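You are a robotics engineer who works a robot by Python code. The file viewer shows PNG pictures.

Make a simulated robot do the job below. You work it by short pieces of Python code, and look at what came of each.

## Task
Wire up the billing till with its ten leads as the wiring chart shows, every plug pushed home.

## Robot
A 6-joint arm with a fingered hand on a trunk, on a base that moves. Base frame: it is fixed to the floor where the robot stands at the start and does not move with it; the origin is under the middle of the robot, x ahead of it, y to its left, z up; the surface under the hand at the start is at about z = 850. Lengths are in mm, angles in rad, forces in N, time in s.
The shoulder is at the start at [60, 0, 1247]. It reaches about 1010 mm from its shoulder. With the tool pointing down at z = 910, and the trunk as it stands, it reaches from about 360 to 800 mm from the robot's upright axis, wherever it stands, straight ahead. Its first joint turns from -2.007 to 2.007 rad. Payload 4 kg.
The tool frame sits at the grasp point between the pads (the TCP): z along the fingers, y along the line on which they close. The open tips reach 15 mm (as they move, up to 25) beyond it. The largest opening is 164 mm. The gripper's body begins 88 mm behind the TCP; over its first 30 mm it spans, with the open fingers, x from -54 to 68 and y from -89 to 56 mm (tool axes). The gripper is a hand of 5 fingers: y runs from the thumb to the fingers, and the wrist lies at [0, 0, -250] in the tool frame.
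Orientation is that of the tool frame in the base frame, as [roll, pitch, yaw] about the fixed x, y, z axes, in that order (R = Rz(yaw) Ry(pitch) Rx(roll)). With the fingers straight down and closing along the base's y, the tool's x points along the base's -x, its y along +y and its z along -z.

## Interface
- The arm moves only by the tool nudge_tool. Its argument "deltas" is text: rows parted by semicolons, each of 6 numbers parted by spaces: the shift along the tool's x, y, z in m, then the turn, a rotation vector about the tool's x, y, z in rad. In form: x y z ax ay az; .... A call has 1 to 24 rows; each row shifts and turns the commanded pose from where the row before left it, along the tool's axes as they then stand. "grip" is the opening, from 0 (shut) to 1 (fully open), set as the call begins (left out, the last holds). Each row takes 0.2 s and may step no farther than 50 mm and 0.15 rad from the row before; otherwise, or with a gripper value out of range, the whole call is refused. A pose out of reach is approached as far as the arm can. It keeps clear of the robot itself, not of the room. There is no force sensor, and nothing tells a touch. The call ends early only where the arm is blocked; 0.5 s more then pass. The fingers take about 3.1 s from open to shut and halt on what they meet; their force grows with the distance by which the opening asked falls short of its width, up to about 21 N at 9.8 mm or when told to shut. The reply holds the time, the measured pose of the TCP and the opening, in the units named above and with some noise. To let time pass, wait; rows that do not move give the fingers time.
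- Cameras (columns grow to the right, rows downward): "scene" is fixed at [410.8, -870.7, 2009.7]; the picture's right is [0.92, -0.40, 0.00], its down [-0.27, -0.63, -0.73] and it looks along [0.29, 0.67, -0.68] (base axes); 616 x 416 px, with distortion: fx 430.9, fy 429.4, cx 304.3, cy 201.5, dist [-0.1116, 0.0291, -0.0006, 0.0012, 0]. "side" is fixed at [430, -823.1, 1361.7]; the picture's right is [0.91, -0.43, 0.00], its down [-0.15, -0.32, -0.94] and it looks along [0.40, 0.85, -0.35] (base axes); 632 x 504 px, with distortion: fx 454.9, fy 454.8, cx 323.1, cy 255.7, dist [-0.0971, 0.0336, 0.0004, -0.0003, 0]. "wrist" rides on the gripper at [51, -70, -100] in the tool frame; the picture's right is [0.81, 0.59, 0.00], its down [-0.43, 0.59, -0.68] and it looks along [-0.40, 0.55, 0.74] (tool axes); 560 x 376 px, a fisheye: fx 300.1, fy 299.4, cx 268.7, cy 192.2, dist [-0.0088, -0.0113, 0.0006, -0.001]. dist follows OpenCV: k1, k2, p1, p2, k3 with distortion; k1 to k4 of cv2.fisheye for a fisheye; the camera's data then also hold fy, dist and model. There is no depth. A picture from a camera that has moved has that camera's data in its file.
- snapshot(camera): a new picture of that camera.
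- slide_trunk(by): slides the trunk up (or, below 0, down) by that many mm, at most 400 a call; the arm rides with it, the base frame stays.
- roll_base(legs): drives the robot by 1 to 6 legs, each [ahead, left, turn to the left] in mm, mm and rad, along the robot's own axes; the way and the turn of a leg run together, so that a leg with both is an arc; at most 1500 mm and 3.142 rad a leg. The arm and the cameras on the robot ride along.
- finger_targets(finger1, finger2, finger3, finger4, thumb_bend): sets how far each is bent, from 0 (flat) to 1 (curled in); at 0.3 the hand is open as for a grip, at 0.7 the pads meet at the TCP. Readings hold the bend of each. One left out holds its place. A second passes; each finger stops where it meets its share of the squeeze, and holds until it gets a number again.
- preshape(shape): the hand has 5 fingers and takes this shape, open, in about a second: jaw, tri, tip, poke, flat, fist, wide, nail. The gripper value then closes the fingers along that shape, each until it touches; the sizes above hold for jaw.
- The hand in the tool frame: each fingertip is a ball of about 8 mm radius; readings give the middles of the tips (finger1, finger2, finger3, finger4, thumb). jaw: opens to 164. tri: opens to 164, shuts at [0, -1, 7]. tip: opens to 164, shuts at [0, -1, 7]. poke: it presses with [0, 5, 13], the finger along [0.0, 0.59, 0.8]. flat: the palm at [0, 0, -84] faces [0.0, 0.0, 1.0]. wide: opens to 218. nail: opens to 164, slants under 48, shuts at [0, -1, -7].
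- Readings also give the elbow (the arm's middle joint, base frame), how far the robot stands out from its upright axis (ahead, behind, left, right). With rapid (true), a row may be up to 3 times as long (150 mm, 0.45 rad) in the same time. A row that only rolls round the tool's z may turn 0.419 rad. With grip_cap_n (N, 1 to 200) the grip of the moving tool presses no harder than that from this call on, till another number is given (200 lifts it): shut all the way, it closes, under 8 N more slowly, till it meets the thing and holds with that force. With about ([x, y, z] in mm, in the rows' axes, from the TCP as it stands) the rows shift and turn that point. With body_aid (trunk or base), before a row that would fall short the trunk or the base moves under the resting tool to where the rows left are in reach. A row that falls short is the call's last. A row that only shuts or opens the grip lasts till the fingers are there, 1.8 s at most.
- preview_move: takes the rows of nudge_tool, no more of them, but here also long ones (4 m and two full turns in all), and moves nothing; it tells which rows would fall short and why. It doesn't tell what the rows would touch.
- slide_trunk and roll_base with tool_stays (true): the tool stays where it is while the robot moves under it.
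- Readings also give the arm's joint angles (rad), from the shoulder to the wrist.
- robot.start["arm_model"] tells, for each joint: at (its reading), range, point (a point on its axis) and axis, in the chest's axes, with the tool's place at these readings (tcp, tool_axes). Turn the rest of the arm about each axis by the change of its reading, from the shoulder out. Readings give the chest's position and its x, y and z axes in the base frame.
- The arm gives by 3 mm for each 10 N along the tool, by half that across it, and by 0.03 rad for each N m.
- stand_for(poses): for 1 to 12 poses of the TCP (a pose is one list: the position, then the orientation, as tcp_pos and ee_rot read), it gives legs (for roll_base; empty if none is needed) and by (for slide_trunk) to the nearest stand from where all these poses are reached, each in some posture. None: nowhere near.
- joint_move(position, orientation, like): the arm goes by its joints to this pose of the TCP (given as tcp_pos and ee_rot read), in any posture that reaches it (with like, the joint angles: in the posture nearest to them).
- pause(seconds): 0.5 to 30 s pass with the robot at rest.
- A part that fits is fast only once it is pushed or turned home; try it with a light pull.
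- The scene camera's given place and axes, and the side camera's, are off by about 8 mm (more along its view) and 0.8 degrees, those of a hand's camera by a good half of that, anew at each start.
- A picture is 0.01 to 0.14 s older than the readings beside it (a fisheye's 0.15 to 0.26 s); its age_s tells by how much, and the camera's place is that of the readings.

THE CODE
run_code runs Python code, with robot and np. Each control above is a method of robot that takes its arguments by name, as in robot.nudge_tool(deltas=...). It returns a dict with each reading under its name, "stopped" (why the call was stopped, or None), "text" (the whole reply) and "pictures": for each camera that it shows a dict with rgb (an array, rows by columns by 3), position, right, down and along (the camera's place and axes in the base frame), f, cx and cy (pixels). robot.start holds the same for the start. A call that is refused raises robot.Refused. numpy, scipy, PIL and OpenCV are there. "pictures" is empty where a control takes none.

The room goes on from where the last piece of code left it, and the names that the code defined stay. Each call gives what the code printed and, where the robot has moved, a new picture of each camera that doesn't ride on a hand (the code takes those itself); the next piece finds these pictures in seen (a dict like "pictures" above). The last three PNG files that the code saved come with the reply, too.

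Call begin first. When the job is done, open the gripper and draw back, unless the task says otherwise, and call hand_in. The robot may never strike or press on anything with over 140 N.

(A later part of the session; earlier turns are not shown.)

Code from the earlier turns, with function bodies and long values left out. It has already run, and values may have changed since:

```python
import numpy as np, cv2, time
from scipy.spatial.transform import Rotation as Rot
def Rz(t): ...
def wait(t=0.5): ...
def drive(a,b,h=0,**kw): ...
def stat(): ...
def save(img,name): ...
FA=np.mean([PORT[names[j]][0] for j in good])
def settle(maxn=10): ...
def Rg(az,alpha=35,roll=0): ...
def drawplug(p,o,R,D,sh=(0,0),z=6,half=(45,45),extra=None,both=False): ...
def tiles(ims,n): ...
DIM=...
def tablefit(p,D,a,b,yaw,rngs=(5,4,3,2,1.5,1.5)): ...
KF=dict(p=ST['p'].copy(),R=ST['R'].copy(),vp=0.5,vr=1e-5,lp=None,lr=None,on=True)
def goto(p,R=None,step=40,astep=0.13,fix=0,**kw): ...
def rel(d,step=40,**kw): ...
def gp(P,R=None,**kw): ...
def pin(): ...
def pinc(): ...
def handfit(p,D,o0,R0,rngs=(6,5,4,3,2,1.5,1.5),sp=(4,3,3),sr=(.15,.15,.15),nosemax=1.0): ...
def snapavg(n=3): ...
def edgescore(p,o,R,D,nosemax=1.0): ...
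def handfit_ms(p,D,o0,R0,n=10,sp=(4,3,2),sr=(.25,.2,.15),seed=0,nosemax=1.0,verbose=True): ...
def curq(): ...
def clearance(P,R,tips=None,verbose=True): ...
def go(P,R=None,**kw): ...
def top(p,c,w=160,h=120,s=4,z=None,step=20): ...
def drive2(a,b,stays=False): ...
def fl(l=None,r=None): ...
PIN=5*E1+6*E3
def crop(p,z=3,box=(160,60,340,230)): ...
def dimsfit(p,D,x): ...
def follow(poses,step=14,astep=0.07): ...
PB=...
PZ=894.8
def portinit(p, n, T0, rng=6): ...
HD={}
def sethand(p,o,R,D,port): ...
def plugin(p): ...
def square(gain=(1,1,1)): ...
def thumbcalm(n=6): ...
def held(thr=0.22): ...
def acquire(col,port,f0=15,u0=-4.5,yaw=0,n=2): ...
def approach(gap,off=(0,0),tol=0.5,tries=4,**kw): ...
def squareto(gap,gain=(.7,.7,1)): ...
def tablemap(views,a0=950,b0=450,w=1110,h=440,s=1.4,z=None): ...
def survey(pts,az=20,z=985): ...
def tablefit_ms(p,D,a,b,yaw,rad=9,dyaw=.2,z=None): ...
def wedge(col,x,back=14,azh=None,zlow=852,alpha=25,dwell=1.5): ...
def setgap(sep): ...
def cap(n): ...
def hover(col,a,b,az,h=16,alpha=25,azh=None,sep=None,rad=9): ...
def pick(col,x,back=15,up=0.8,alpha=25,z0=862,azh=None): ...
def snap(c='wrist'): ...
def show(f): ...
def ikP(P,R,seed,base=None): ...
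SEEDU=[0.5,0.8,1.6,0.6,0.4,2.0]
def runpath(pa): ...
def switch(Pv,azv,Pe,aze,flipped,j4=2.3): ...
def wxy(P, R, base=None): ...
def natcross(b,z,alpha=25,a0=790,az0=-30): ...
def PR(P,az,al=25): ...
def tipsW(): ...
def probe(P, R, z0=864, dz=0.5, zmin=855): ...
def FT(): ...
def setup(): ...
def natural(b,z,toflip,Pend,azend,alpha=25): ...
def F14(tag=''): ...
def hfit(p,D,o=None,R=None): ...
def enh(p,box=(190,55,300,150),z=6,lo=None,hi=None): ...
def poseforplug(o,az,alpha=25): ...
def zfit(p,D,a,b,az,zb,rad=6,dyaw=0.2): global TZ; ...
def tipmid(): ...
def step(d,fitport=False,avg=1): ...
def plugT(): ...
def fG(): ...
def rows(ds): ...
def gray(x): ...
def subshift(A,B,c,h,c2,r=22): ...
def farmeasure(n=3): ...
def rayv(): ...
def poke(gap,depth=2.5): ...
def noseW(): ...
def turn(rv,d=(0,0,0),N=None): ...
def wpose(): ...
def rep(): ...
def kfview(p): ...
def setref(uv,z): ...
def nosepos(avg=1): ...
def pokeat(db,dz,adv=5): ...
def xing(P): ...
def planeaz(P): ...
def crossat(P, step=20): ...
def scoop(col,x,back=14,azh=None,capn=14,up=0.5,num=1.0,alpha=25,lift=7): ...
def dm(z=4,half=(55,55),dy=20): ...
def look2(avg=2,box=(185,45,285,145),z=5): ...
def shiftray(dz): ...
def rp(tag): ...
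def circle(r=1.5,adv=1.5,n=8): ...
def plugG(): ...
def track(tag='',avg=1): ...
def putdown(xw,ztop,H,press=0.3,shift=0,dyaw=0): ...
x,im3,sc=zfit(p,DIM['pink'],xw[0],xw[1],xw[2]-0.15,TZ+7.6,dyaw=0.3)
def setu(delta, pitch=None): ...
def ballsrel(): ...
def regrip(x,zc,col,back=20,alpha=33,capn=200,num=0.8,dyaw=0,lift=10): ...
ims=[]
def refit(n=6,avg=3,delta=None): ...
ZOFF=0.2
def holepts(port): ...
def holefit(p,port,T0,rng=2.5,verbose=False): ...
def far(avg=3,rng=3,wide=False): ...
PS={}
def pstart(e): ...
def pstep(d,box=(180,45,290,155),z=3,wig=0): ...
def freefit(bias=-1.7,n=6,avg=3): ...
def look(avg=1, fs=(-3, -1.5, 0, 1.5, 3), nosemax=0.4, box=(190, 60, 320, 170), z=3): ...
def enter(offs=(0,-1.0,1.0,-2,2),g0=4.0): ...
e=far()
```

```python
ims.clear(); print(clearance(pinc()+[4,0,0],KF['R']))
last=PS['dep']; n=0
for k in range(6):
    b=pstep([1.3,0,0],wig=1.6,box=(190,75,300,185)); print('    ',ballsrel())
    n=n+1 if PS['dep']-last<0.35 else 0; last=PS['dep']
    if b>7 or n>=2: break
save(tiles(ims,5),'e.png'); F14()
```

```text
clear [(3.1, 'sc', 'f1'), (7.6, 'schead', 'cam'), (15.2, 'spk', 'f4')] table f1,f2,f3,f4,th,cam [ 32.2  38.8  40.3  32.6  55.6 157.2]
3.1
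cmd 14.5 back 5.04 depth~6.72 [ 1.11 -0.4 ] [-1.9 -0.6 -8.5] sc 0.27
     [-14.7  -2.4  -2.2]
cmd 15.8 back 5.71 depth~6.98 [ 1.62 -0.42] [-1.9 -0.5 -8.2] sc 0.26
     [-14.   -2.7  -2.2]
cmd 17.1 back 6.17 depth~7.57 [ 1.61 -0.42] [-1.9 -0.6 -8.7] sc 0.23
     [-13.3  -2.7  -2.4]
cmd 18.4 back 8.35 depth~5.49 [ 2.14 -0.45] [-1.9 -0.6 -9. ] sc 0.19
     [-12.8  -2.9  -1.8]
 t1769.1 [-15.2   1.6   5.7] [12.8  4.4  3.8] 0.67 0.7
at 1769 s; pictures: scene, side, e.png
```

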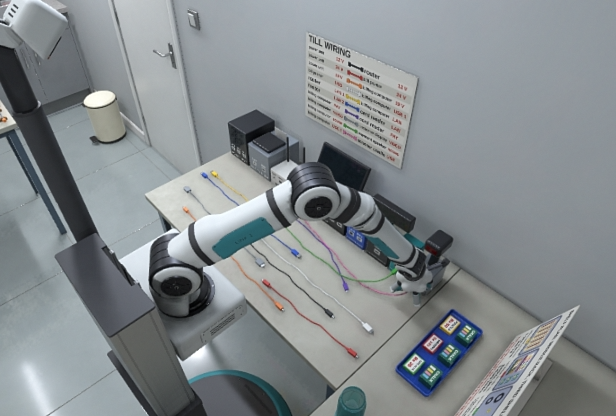

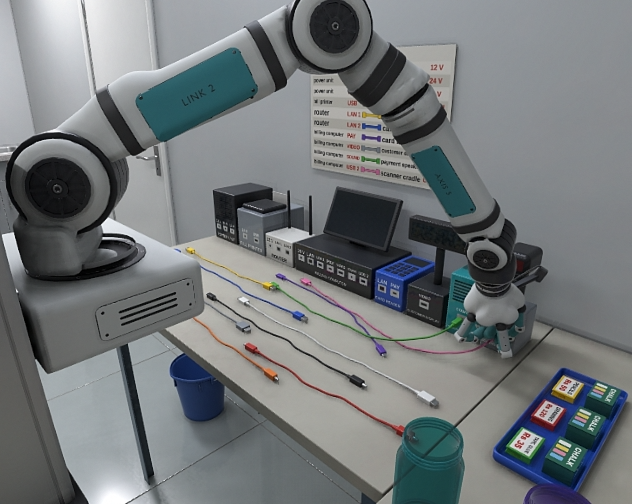

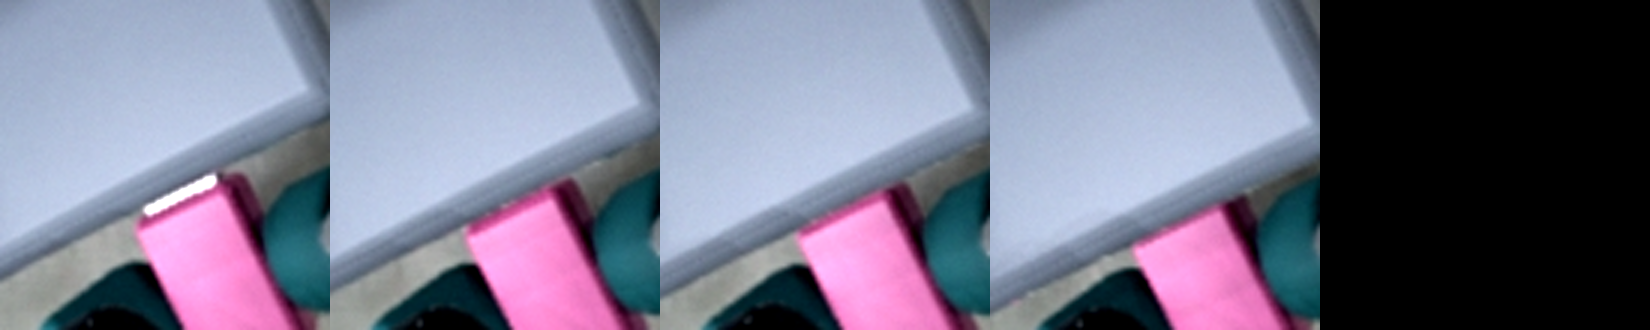

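```python
ims.clear()
pstep([-3.5,0,0]); pstep([-3,0,0]); F14()
cap(14); fl(0.645,0.645); wait(1); F14()
rel([-12,0,0],step=4); wait(); p1=snapavg(3)
KF['on']=True
gp(pinc()+[-6,0,8],Rg(2,30,0),step=4,astep=0.04); wait(); p2=snapavg(3)
save(tiles([enh(p1,(185,45,305,165),5),enh(p2,(185,45,305,165),5)],2),'e.png')
```

```text
cmd 14.9 back 5.86 depth~5.85 [ 1.67 -0.42] [-1.9 -0.5 -7.8] sc 0.21
cmd 11.9 back 4.40 depth~5.11 [ 1.26 -0.4 ] [-1.9 -0.5 -6.7] sc 0.28
 t1771.3 [-14.8  -2.1   5.9] [13.1  0.9  4.8] 0.67 0.69
 t1773.9 [-19.1  -6.2   6.1] [19.9 -5.6  6.2] 0.64 0.64
at 1779 s; pictures: scene, side, e.png
```

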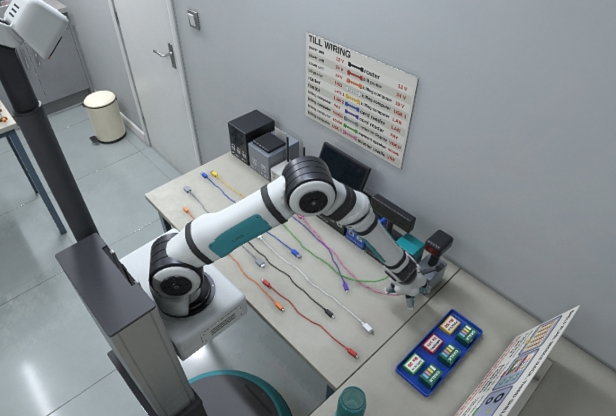

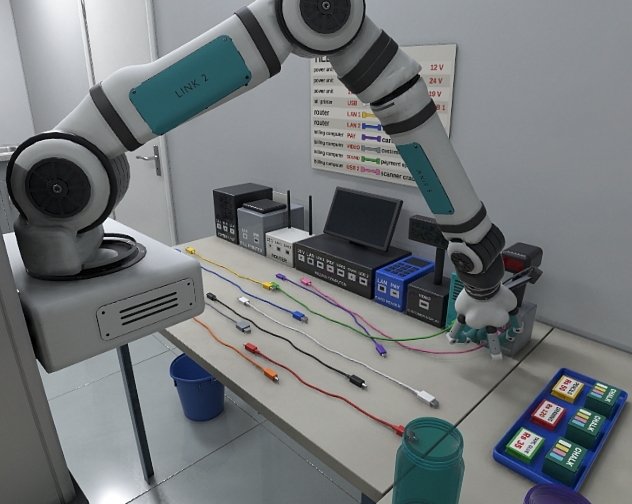

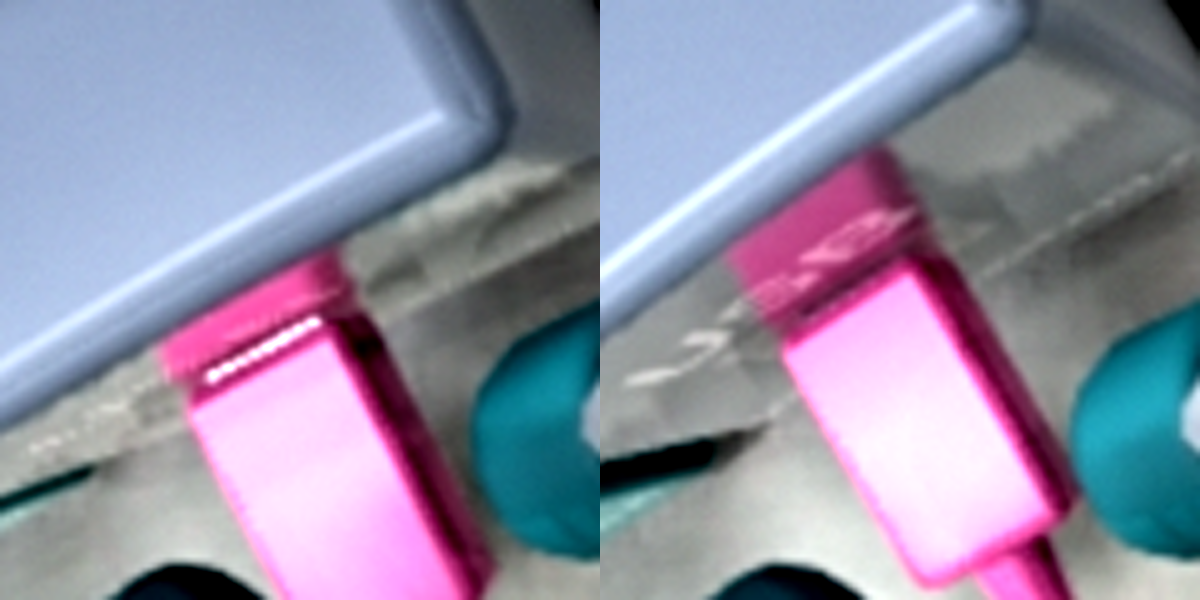

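```python
def findin(col,port,gap=1.0,avg=2):
    p=snapavg(avg); o0=np.array([FA-gap,PB[port],PZ])+HD['T']; D=DIM[col]
    best=None
    for da in (-3,0,3):
      for db in (-2,0,2):
        o,R=handfit(p,D,o0+[da,db,0],np.eye(3),rngs=(5,4,3,2,1.5,1.5),sp=(3,3,0.05),sr=(0.01,0.01,0.03),nosemax=0.05)[:2]
        sc=edgescore(p,o,R,D,0.05)
        if best is None or sc>best[0]: best=(sc,o,R)
    sc,o,R=best; sethand(p,o,R,D,port); HD.update(p=p,o=o,R=R,score=sc)
    ot,Rt=plugT(); ow=KF['p']+KF['R']@ot; print('plug front at',ow.round(1),'sc %.2f'%sc); return ow
def confirm(col,port,gap=1.0,back=22,alpha=27,az=0,push=5.5,pull=1.6):
    KF['on']=True
    ow=findin(col,port,gap); R=Rg(az,alpha,0); C=ow-[back,0,0]; C[2]=PZ+ZOFF
    x=C-R@np.array([0,-5.,7.]); c=clearance(x+R@PIN+[push,0,0],R)
    goto(x-[2,0,0],R,step=4,astep=0.05); goto(x,R,step=2,fix=1); wait(); ow=findin(col,port,gap)
    db=ow[1]-(KF['p']+KF['R']@tipmid())[1]-1.0
    if abs(db)>0.7: rel([0,db,0]); wait(); findin(col,port,gap)
    KF['on']=False; ims.clear(); box=(185,55,305,175)
    f0=look(nosemax=0.05,box=box)[0][0]
    cap(4); fl(0.72,0.72); settle(); cap(200); fl(0.8,0.8); settle(); F14('grip')
    PS.update(f0=f0,cum=0); pstep([0.01,0,0],box=box)
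    for k in range(5):
        if pstep([2.2,0,0],wig=1.2 if k>0 else 0,box=box)>push: break
    ims[:]=[ims[0],ims[-1]]; F14('pushed')
    pstep([-PS['cum']+1.5,0,0],box=box); ims.pop()
    if pull: pstep([-1.5,0,0],box=box); F14('pull'); pstep([1.5,0,0],box=box); ims.pop()
    cap(14); v=float(np.interp(DIM[col][1]+22,(31,35.5,40,47),(0.661,0.65,0.64,0.62))); fl(v,v); wait(1); look(nosemax=0.05,box=box); KF['on']=True
    return tiles(ims,4)
save(confirm('pink','scUSB',az=0),'e.png')
```

```text
plug front at [ 932.2 -602.5  896. ] sc 0.37
clear [(12.3, 'schead', 'cam'), (12.6, 'sc', 'f4'), (18.7, 'spk', 'f4')] table f1,f2,f3,f4,th,cam [ 35.5  39.4  40.5  35.8  56.3 157.6]
plug front at [ 932.8 -602.1  895.4] sc 0.36
grip t1789.0 [-13.   -4.6   6.8] [16.8 -5.3  7.2] 0.67 0.66
cmd 0.0 back 0.09 depth~-0.13 [ 0.73 -1.57] [-0.3  2.2 -0.3] sc 0.28
cmd 2.2 back 1.49 depth~-0.10 [ 0.33 -1.51] [-0.3  2.2 -0. ] sc 0.30
cmd 4.4 back 3.33 depth~-0.75 [ 0.8  -1.44] [-0.3  2.2  0.6] sc 0.33
cmd 6.6 back 4.75 depth~-0.75 [ 0.36 -1.39] [-0.3  2.2  0.3] sc 0.30
cmd 8.8 back 6.32 depth~-0.99 [ 0.6  -1.33] [-0.3  2.2  0.7] sc 0.30
pushed t1799.3 [-11.9   1.5   6.1] [15.7 -1.   7.4] 0.68 0.67
cmd 1.5 back 2.91 depth~-3.01 [ 0.24 -1.46] [-0.3  2.2  0.5] sc 0.24
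cmd 0.0 back 0.63 depth~-0.98 [ 0.68 -1.54] [-0.3  2.2  0.5] sc 0.40
pull t1802.0 [-12.8  -3.8   7. ] [15.8 -4.8  6.6] 0.67 0.66
cmd 1.5 back 1.15 depth~-0.28 [ 0.59 -1.52] [-0.3  2.2  0.5] sc 0.35
at 1805 s; pictures: scene, side, e.png
```

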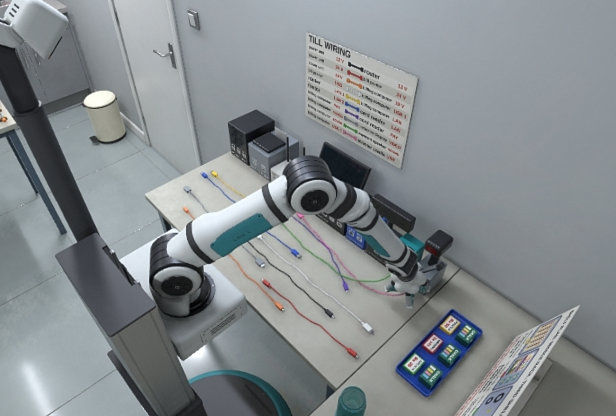

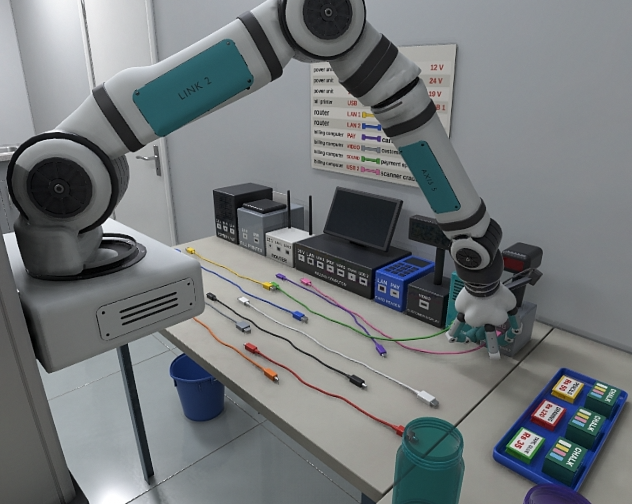

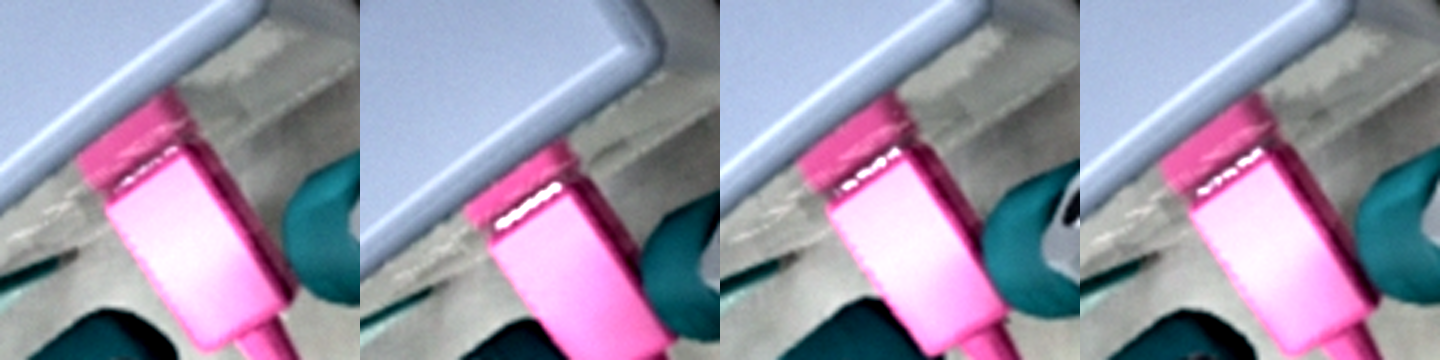

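```python
KF['on']=False; ims.clear(); box=(185,50,305,170)
f0=look(nosemax=0.05,box=box)[0][0]; PS.update(f0=f0,cum=0)
cap(4); fl(0.72,0.72); settle(); cap(20); fl(0.8,0.8); settle(); F14('grip'); pstep([0.01,0,0],box=box)
pstep([-2,0,0],box=box); pstep([-1.5,0,0],box=box); F14('pull')
pstep([5,0,0],box=box)
cap(14); fl(0.645,0.645); wait(1); look(nosemax=0.05,box=box); KF['on']=True
save(tiles(ims,3),'e.png')
```

```text
grip t1811.4 [-11.5  -4.9   6.1] [15.4 -5.2  6. ] 0.68 0.66
cmd 0.0 back 0.40 depth~-0.61 [ 0.33 -1.51] [-0.3  2.2  0.1] sc 0.31
cmd -2.0 back -0.36 depth~-1.43 [ 0.42 -1.54] [-0.3  2.2  0.1] sc 0.36
cmd -3.5 back -1.09 depth~-1.80 [ 0.61 -1.57] [-0.3  2.2 -0.1] sc 0.37
pull t1814.1 [-13.1  -4.4   6.5] [15.5 -6.3  6. ] 0.67 0.66
cmd 1.5 back 1.57 depth~-0.92 [ 0.64 -1.47] [-0.3  2.2  0. ] sc 0.27
at 1818 s; pictures: scene, side, e.png
```

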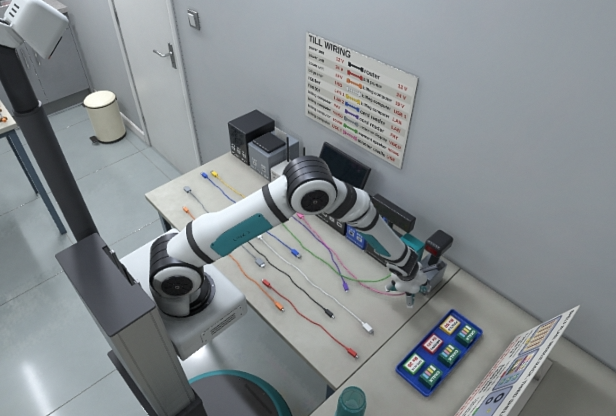

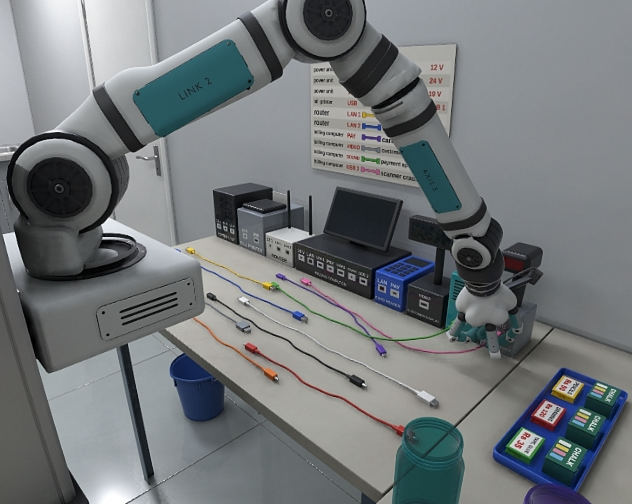

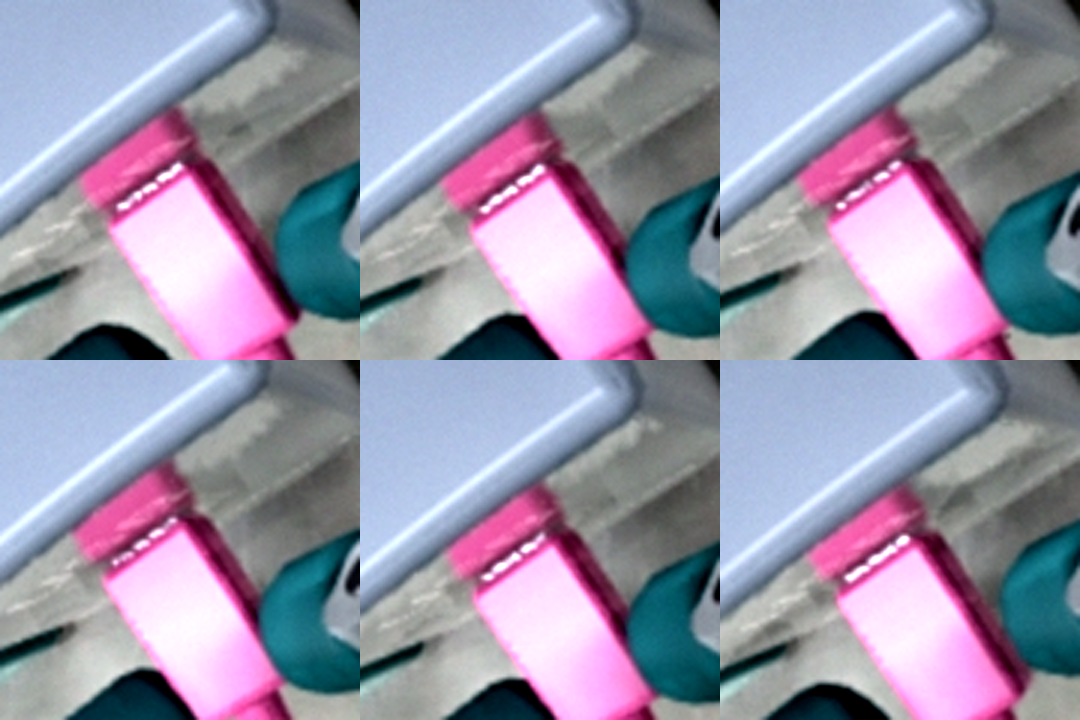

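```python
DONE=['sSND','scUSB']
rel([-12,0,4],step=5); rel([-10,0,30],step=10)
views=[]
for P in ((810,-520),(790,-380),(790,-250),(770,-120)):
    R=Rg(25 if P[1]<-300 else 45,25,0); print(ikP((*P,985),R,SEEDU))
    go(np.array([*P,985.]),R); wait(); views.append(snap())
stat()
save(tablemap(views,a0=950,b0=150,w=820,h=400,s=1.8),'t.png')
```

```text
[0.58 0.57 1.98 0.85 0.49 1.4 ]
[0.31 0.44 2.23 1.14 0.31 1.35]
[0.07 0.45 2.21 1.08 0.36 1.31]
[-0.26  0.44  2.23  1.18  0.22  1.51]
t 1828.5 p [ 763.03 -126.35  988.5 ] z [ 0.3   0.3  -0.91] y [-0.64 -0.64 -0.42] q [-0.265, 0.438, 0.0, 2.227, 1.159, 0.222, 1.539] base [ 242.02 -313.26    0.03] chest 1254.7
at 1828 s; pictures: scene, side, t.png
```

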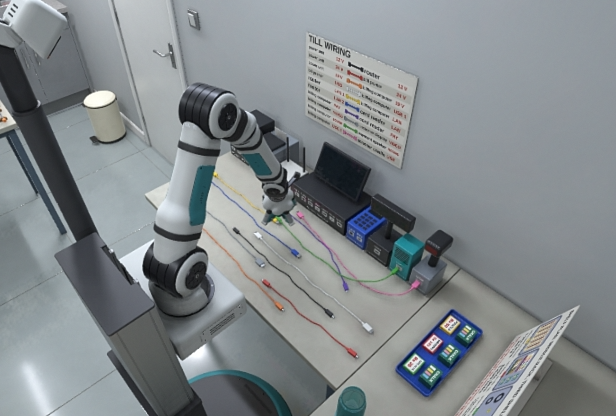

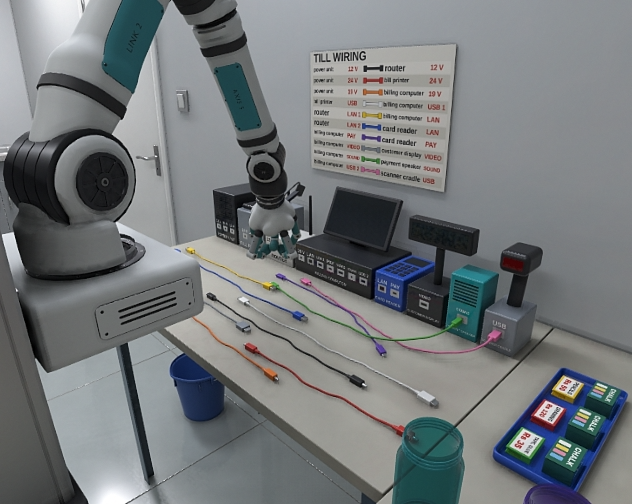

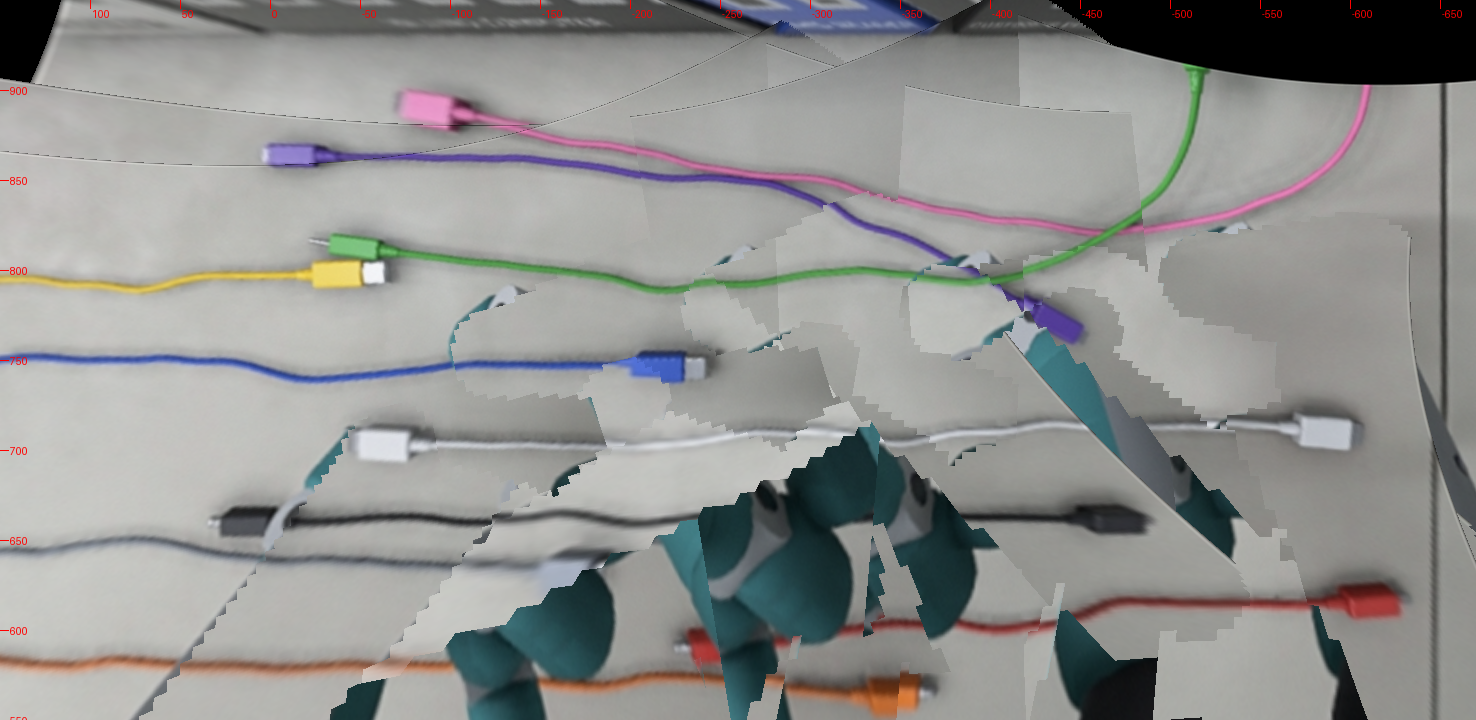

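```python
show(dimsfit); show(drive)
go(np.array([740,-200,985.]),Rg(40,25,0))
drive2(242,-30)
print(curq(),planeaz(pin()))
go(np.array([790,-250,975.]),Rg(0,25,0))
crossat(np.array([780,-330,960.]))
go(np.array([680,-455,930.]),Rg(-90,25,0)); stat()
pb,xb,imb=hover('black',663,-486,-90,h=18,rad=11)
go(np.array([700,-450,905.]),Rg(-100,22,0))
pp,xp,imp=hover('purple',766,-450,-118,h=16,alpha=20,rad=11)
save(tiles([imb,imp],2),'m.png'); save(top(pp,(775,-435),120,120,5),'t.png')
```

```text
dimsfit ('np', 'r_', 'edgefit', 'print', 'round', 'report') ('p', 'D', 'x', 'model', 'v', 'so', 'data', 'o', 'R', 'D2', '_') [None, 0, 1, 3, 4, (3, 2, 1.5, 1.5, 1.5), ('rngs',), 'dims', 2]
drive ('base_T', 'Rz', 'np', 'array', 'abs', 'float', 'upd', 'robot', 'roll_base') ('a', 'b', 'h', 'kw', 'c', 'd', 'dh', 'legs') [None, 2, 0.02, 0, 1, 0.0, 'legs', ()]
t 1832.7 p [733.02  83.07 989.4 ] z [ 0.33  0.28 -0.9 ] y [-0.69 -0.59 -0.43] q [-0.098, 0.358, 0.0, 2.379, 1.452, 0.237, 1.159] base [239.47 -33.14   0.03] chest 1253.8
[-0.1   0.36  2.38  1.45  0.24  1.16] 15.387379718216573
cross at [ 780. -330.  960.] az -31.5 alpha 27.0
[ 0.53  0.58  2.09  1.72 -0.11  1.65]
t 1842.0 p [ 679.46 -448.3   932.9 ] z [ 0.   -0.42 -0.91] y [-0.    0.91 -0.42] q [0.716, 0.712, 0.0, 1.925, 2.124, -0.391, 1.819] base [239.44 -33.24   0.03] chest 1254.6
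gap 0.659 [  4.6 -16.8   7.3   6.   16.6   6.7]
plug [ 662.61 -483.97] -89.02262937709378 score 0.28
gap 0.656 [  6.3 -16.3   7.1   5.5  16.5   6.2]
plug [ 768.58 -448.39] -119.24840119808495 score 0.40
at 1852 s; pictures: scene, side, m.png, t.png
```

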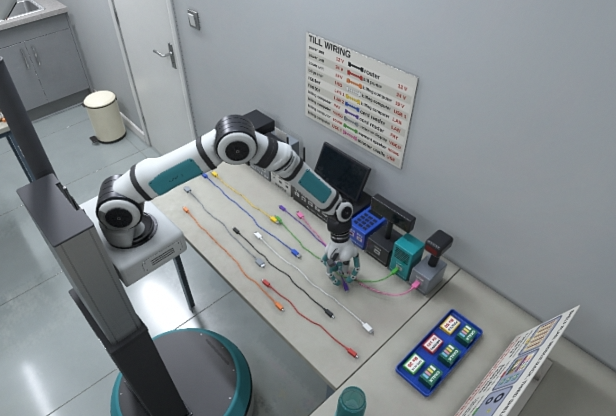

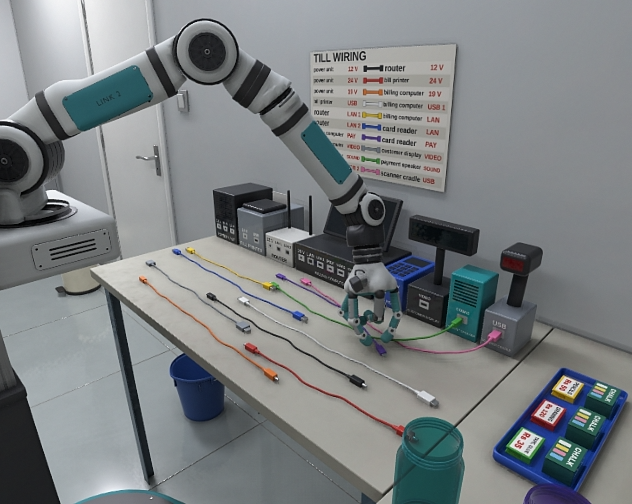

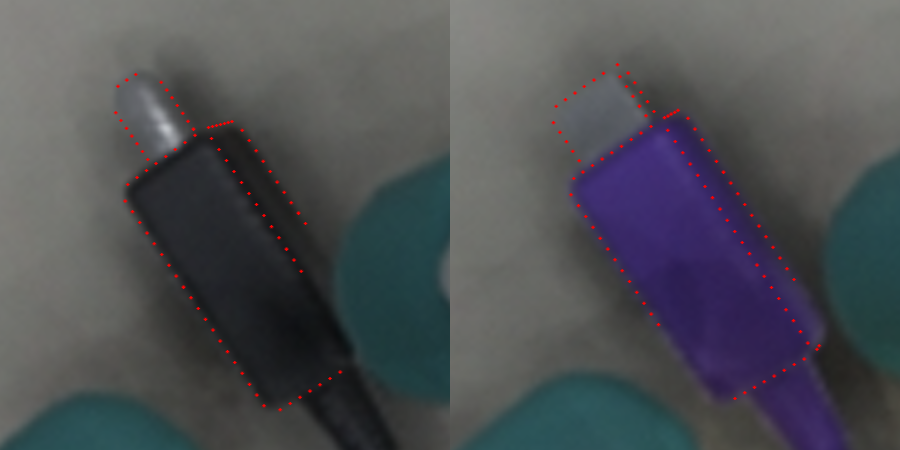

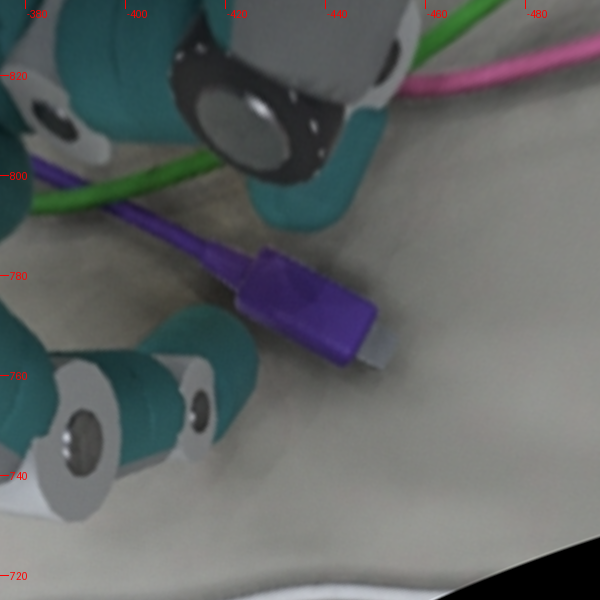

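```python
def scoop(col,x,back=14,azh=None,capn=14,up=0.4,num=1.0,alpha=25,lift=7,dims=False,twice=False):
    r=pick(col,x,back=back,up=up,azh=azh,alpha=alpha)
    if dims:
        p=kfview(snapavg(3)); xx,im=tablefit(p,DIM[col],x[0],x[1],x[2])[:2]; r=dimsfit(p,DIM[col],xx); HD['dimsfit']=r; HD['ptab']=p
    cap(4); fl(0.72,0.72); settle(); F14('light')
    cap(capn); fl(num,num); settle(); F14('curl')
    rel([0,0,lift],step=4); wait()
    if twice: fl(num,num); settle()
    F14('lift'); pc=snapavg(2); az=x[2]; D=DIM[col]
    o0=KF['p']+KF['R']@tipmid()+Rz(az)@np.array([back,0,D[2]/2-8.4])
    o,R=handfit_ms(kfview(pc),D,o0,Rz(az),n=8,sp=(3,3,1.0),sr=(0.06,0.05,0.12),verbose=False)[:2]
    pk=kfview(pc); sethand(pk,o,R,D,None); im=drawplug(pk,o,R,D,z=5,half=(45,45)); sc=edgescore(pk,o,R,D); HD.update(p=pc,im=im,score=sc)
    print(fG(),'balls',ballsrel(),'sc %.2f'%sc)
    if sc<0.15: print('PLUG NOT SEEN')
    return im
im2=scoop('purple',xp,back=16,azh=np.degrees(xp[2]),alpha=20,dims=True,up=0.3)
print(type(HD['dimsfit']),[getattr(k,'shape',k) for k in HD['dimsfit']] if isinstance(HD['dimsfit'],(tuple,list)) else HD['dimsfit'])
save(im2,'m.png'); save(crop(HD['ptab'],3),'c.png')
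```

```text
touch at 861.5 read 861.2 [-1.1 -0.1 -1.2  0.   0.   0. ]
[  6.4 -18.4   6.    5.5  16.5   6.2]
front centre rel pinch (f,l,u) [17.59 -1.04 -3.62] roll,pitch(down+),yaw [ 0.11 -5.08  0.05]
dims [26.48 12.13  7.    6.88  7.38  2.6   0.  ]
front centre rel pinch (f,l,u) [16.12  0.84 -3.75] roll,pitch(down+),yaw [ 0.07 -5.09  0.49]
light t1861.4 [-11.6  -4.4   7.3] [15.4 -5.5  7. ] 0.67 0.66
curl t1863.8 [-10.5  -1.5   5.2] [13.5 -4.8  7.4] 0.69 0.67
lift t1865.2 [-10.5  -1.5   5.2] [13.5 -4.8  7.4] 0.69 0.67
(array([14.81,  1.23, -5.25]), array([-0.2, -5. ,  4.2])) balls [-16.1  -1.6   5.6] sc 0.39
<class 'tuple'> [(3,), [np.float64(26.484658947672465), np.float64(12.129415780968117), 7, np.float64(6.8767074079362756), np.float64(7.380394955100809), 2.6, 0]]
at 1866 s; pictures: scene, side, m.png, c.png
```

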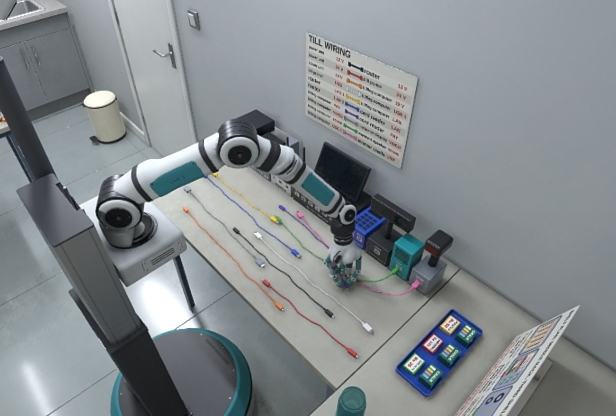

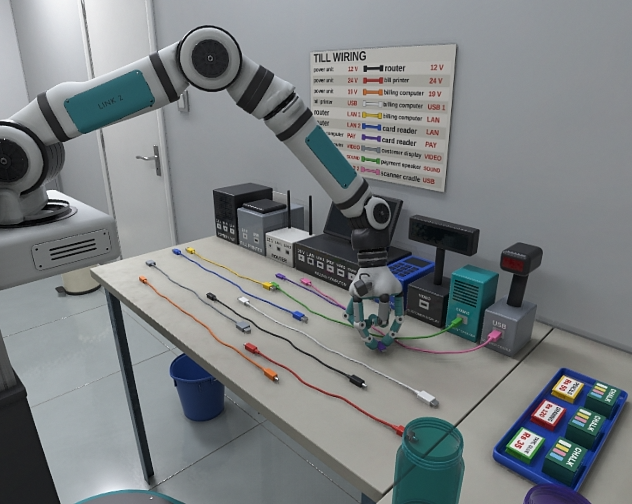

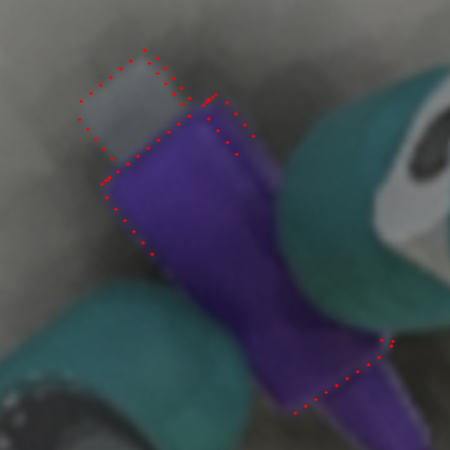

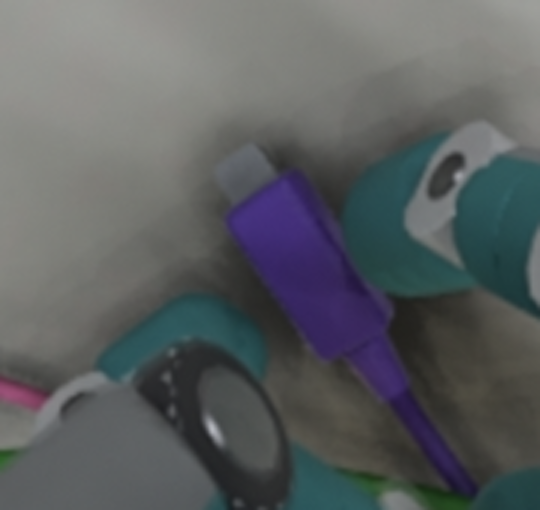

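```python
DIM['purple']=[26.6,12.1,6.8,6.9,7.6,2.6,0]; HD['D']=DIM['purple']
def poseforplug(o,az):
    ot,Rt=plugT(); G=Rg(0,25,0); e=np.degrees(Rot.from_matrix(G@Rt).as_euler('xyz'))
    R=Rg(az-e[2],25+e[1],0)
    return np.array(o,float)-R@ot, R
def gapnum(sep): return float(np.interp(sep,(16.6,19.2,24.3,27,31,35.5,40,47),(0.7,0.69,0.68,0.672,0.661,0.65,0.64,0.62)))
def onto(col,xw,ped,dyaw=0,extra=0.0):
    ztop=852.3+DIM[ped][2]+extra
    putdown(xw,ztop,DIM[col][2],dyaw=dyaw)
    cap(4); v=gapnum(DIM[col][1]+18); fl(v,v); wait(1); F14('open'); p=kfview(snapavg(2)); ims.append(crop(p,2))
    best=None
    x,im3,sc=zfit(p,DIM[col],xw[0],xw[1],xw[2],ztop+0.5,dyaw=0.45)
    o,R=handfit_ms(p,DIM[col],np.array([x[0],x[1],ztop+DIM[col][2]/2]),Rz(x[2]),n=5,sp=(2,2,4),sr=(0.1,0.1,0.1),verbose=False)[:2]
    e=np.degrees(Rot.from_matrix(R).as_euler('xyz')); zc=(o-R[:,0]*18)[2]
    print('on support',x[:2].round(1),np.degrees(x[2]).round(1),'sc %.2f'%sc,'| free',o.round(1),e.round(1),'zc %.1f nominal %.1f'%(zc,ztop+DIM[col][2]/2),'sc %.2f'%edgescore(p,o,R,DIM[col]))
    return np.array([o[0],o[1],np.radians(e[2])]),zc,drawplug(p,o,R,DIM[col],z=5,half=(45,45))
ims=[]
follow([PR((760,-440,878),-113,20),PR((690,-455,880),-95,20)],step=9,astep=0.05); wait(); track('carry')
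x,zc,im3=onto('purple',xb,'black')
save(tiles(ims,4),'c.png'); save(im3,'m.png')
```

```text
carry (array([14.69,  0.28, -5.26]), array([-0.1, -5. ,  2.9])) sc 0.36
above (array([16.73,  1.01, -5.08]), array([-0.1, -5. ,  3.3])) sc 0.10
Traceback (most recent call last):
  File "code190", line 19, in <module>
    x,zc,im3=onto('purple',xb,'black')
             ~~~~^^^^^^^^^^^^^^^^^^^^^
  File "code190", line 9, in onto
    putdown(xw,ztop,DIM[col][2],dyaw=dyaw)
    ~~~~~~~^^^^^^^^^^^^^^^^^^^^^^^^^^^^^^^
  File "code170", line 10, in putdown
    goto(x+[0,0,8],R,step=7,astep=0.05,fix=1); wait(); p1=track('above')
                                                          ~~~~~^^^^^^^^^
  File "code170", line 4, in track
    if HD['score']<0.15: raise RuntimeError('plug lost?')
                         ^^^^^^^^^^^^^^^^^^^^^^^^^^^^^^^^
RuntimeError: plug lost?
at 1872 s; pictures: scene, side
```

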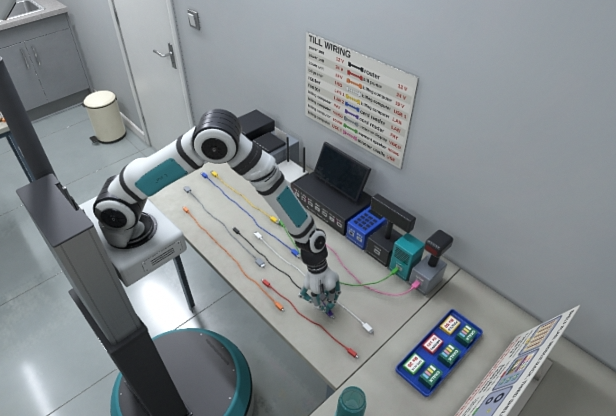

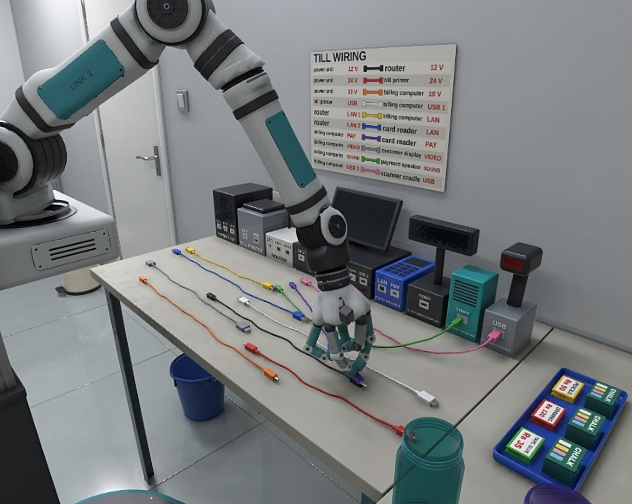

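```python
p=snap(); F14(); save(tiles([ims[0],crop(p,2)],2),'c.png'); save(crop(p,4),'m.png'); print(pinc(),pin())
```

```text
t1871.9 [-4.9 -1.2  2.4] [ 8.9 -0.7  4. ] 0.72 0.71
[ 662.64 -469.78  880.01] [ 662.32 -469.71  879.29]
at 1872 s; pictures: c.png, m.png
```

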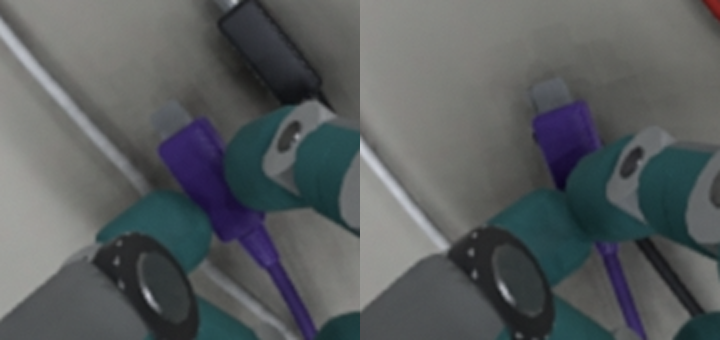

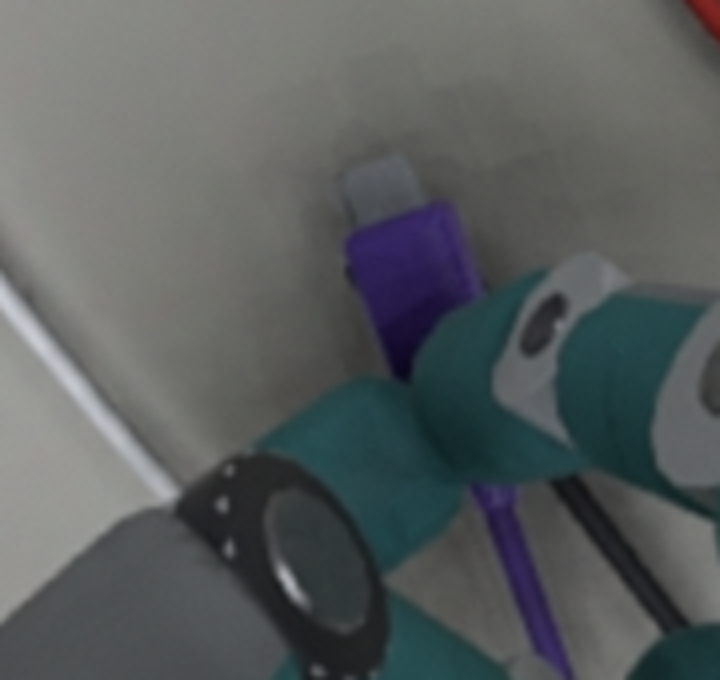

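```python
def onsupport(col,xw,ztop):
    p=kfview(snapavg(3))
    x,im3,sc=zfit(p,DIM[col],xw[0],xw[1],xw[2],ztop+0.5,dyaw=0.45)
    o,R=handfit_ms(p,DIM[col],np.array([x[0],x[1],ztop+DIM[col][2]/2]),Rz(x[2]),n=6,sp=(2,2,4),sr=(0.1,0.1,0.1),verbose=False)[:2]
    e=np.degrees(Rot.from_matrix(R).as_euler('xyz')); zc=(o-R[:,0]*18)[2]
    print('on support',x[:2].round(1),np.degrees(x[2]).round(1),'sc %.2f'%sc,'| free',o.round(1),e.round(1),'zc %.1f nominal %.1f'%(zc,ztop+DIM[col][2]/2),'sc %.2f'%edgescore(p,o,R,DIM[col]))
    return np.array([o[0],o[1],np.radians(e[2])]),zc,drawplug(p,o,R,DIM[col],z=5,half=(45,45))
cap(4); fl(0.65,0.65); wait(1); F14()
gp(pinc()+[0,0,-3],Rg(-103,28,0),step=3,astep=0.05); wait()
x,zc,im3=onsupport('purple',[661,-485,np.radians(-102)],862.3); save(im3,'m.png')
```

```text
t1874.5 [-16.5  -6.1   6.3] [17.1 -5.7  6.5] 0.66 0.65
on support [ 656.8 -486.1] -107.4 sc 0.44 | free [ 656.5 -486.   866.9] [   0.8    2.2 -106.5] zc 867.6 nominal 865.7 sc 0.47
at 1877 s; pictures: scene, side, m.png
```

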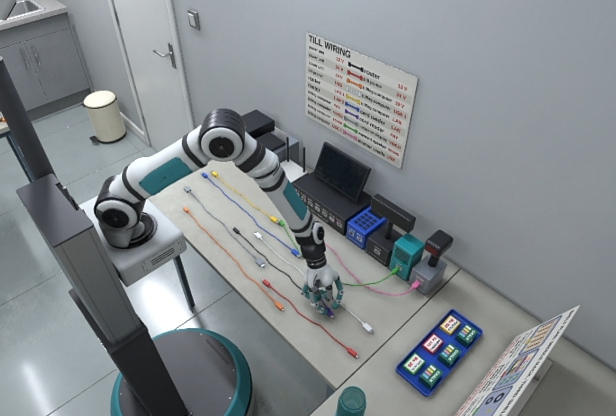

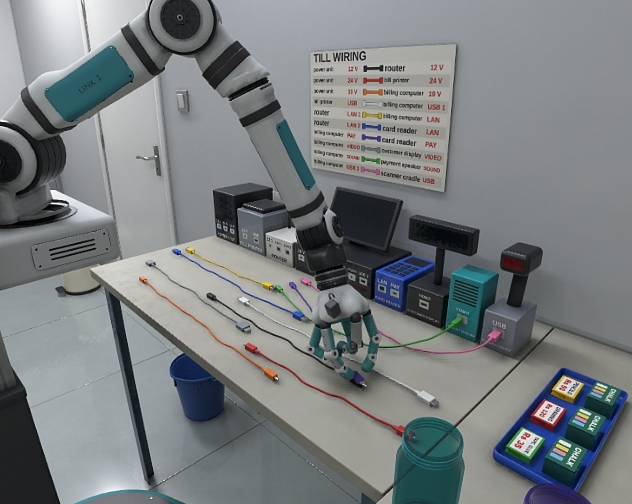

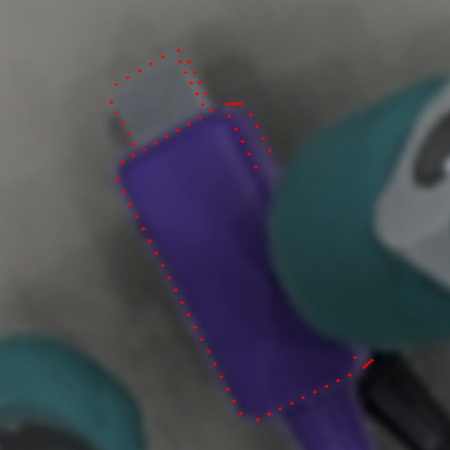

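```python
def regrip(x,zc,col,back=20,alpha=34,capn=200,num=0.8,dyaw=0,lift=10):
    azp=x[2]; o_=np.array([x[0],x[1],zc]); D=DIM[col]
    R=Rg(np.degrees(azp)+dyaw,alpha,0); C=o_-back*np.array([np.cos(azp),np.sin(azp),0])
    xx=C-R@np.array([0,-5.,7.]); c=clearance(xx+R@PIN,R,verbose=False)
    if c<3: raise RuntimeError('clear')
    zb=(KF['p']+KF['R']@np.array([0,-5.,7.]))[2]
    if zb>zc+5: goto(xx+[0,0,zb-zc],R,step=3,astep=0.05)
    goto(xx,R,step=2,astep=0.05,fix=1); wait(); pa=snap(); F14('down')
    cap(4); fl(0.72,0.72); settle(); F14('light'); pb=snap()
    cap(capn); fl(num,num); settle(); F14('sq'); pc=snap()
    rel([0,0,lift],step=3); wait(); fl(num,num); settle(); pd=kfview(snapavg(2)); F14('lift')
    o0=KF['p']+KF['R']@tipmid()+Rz(azp)@np.array([back,0,0])
    o,Rp=handfit_ms(pd,D,o0,Rz(azp),n=8,sp=(3,3,3),sr=(0.1,0.1,0.15),verbose=False)[:2]
    sethand(pd,o,Rp,D,None); HD.update(p=pd,o=o,R=Rp); print(fG(),'balls',ballsrel(),'sc %.2f'%edgescore(pd,o,Rp,D))
    return tiles([crop(q,2) for q in (pa,pb,pc)]+[cv2.resize(drawplug(pd,o,Rp,D,z=4,half=(45,42)),(360,340))],4)
a_=regrip(x,866.2,'purple',back=20,alpha=35)
save(a_,'c.png'); stat()
```

```text
down t1881.5 [-16.5  -6.1   6.3] [17.1 -5.7  6.5] 0.65 0.65
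light t1885.0 [-14.1  -4.    6.9] [14.  -3.4  6.6] 0.67 0.67
sq t1887.2 [-12.1  -3.3   5.7] [11.2 -2.8  5.7] 0.68 0.68
lift t1891.2 [-11.6  -1.7   5.1] [11.6 -2.6  5.6] 0.69 0.69
(array([16.72,  1.22, -3.37]), array([ 3.3, 14.7,  1.6])) balls [-19.7  -0.8  -2.3] sc 0.42
t 1891.2 p [ 663.92 -459.72  878.1 ] z [-0.16 -0.55 -0.82] y [ 0.23  0.78 -0.58] q [0.649, 0.911, 0.0, 1.829, 1.833, -0.6, 2.429] base [239.47 -33.14   0.03] chest 1254.2
at 1891 s; pictures: scene, side, c.png
```

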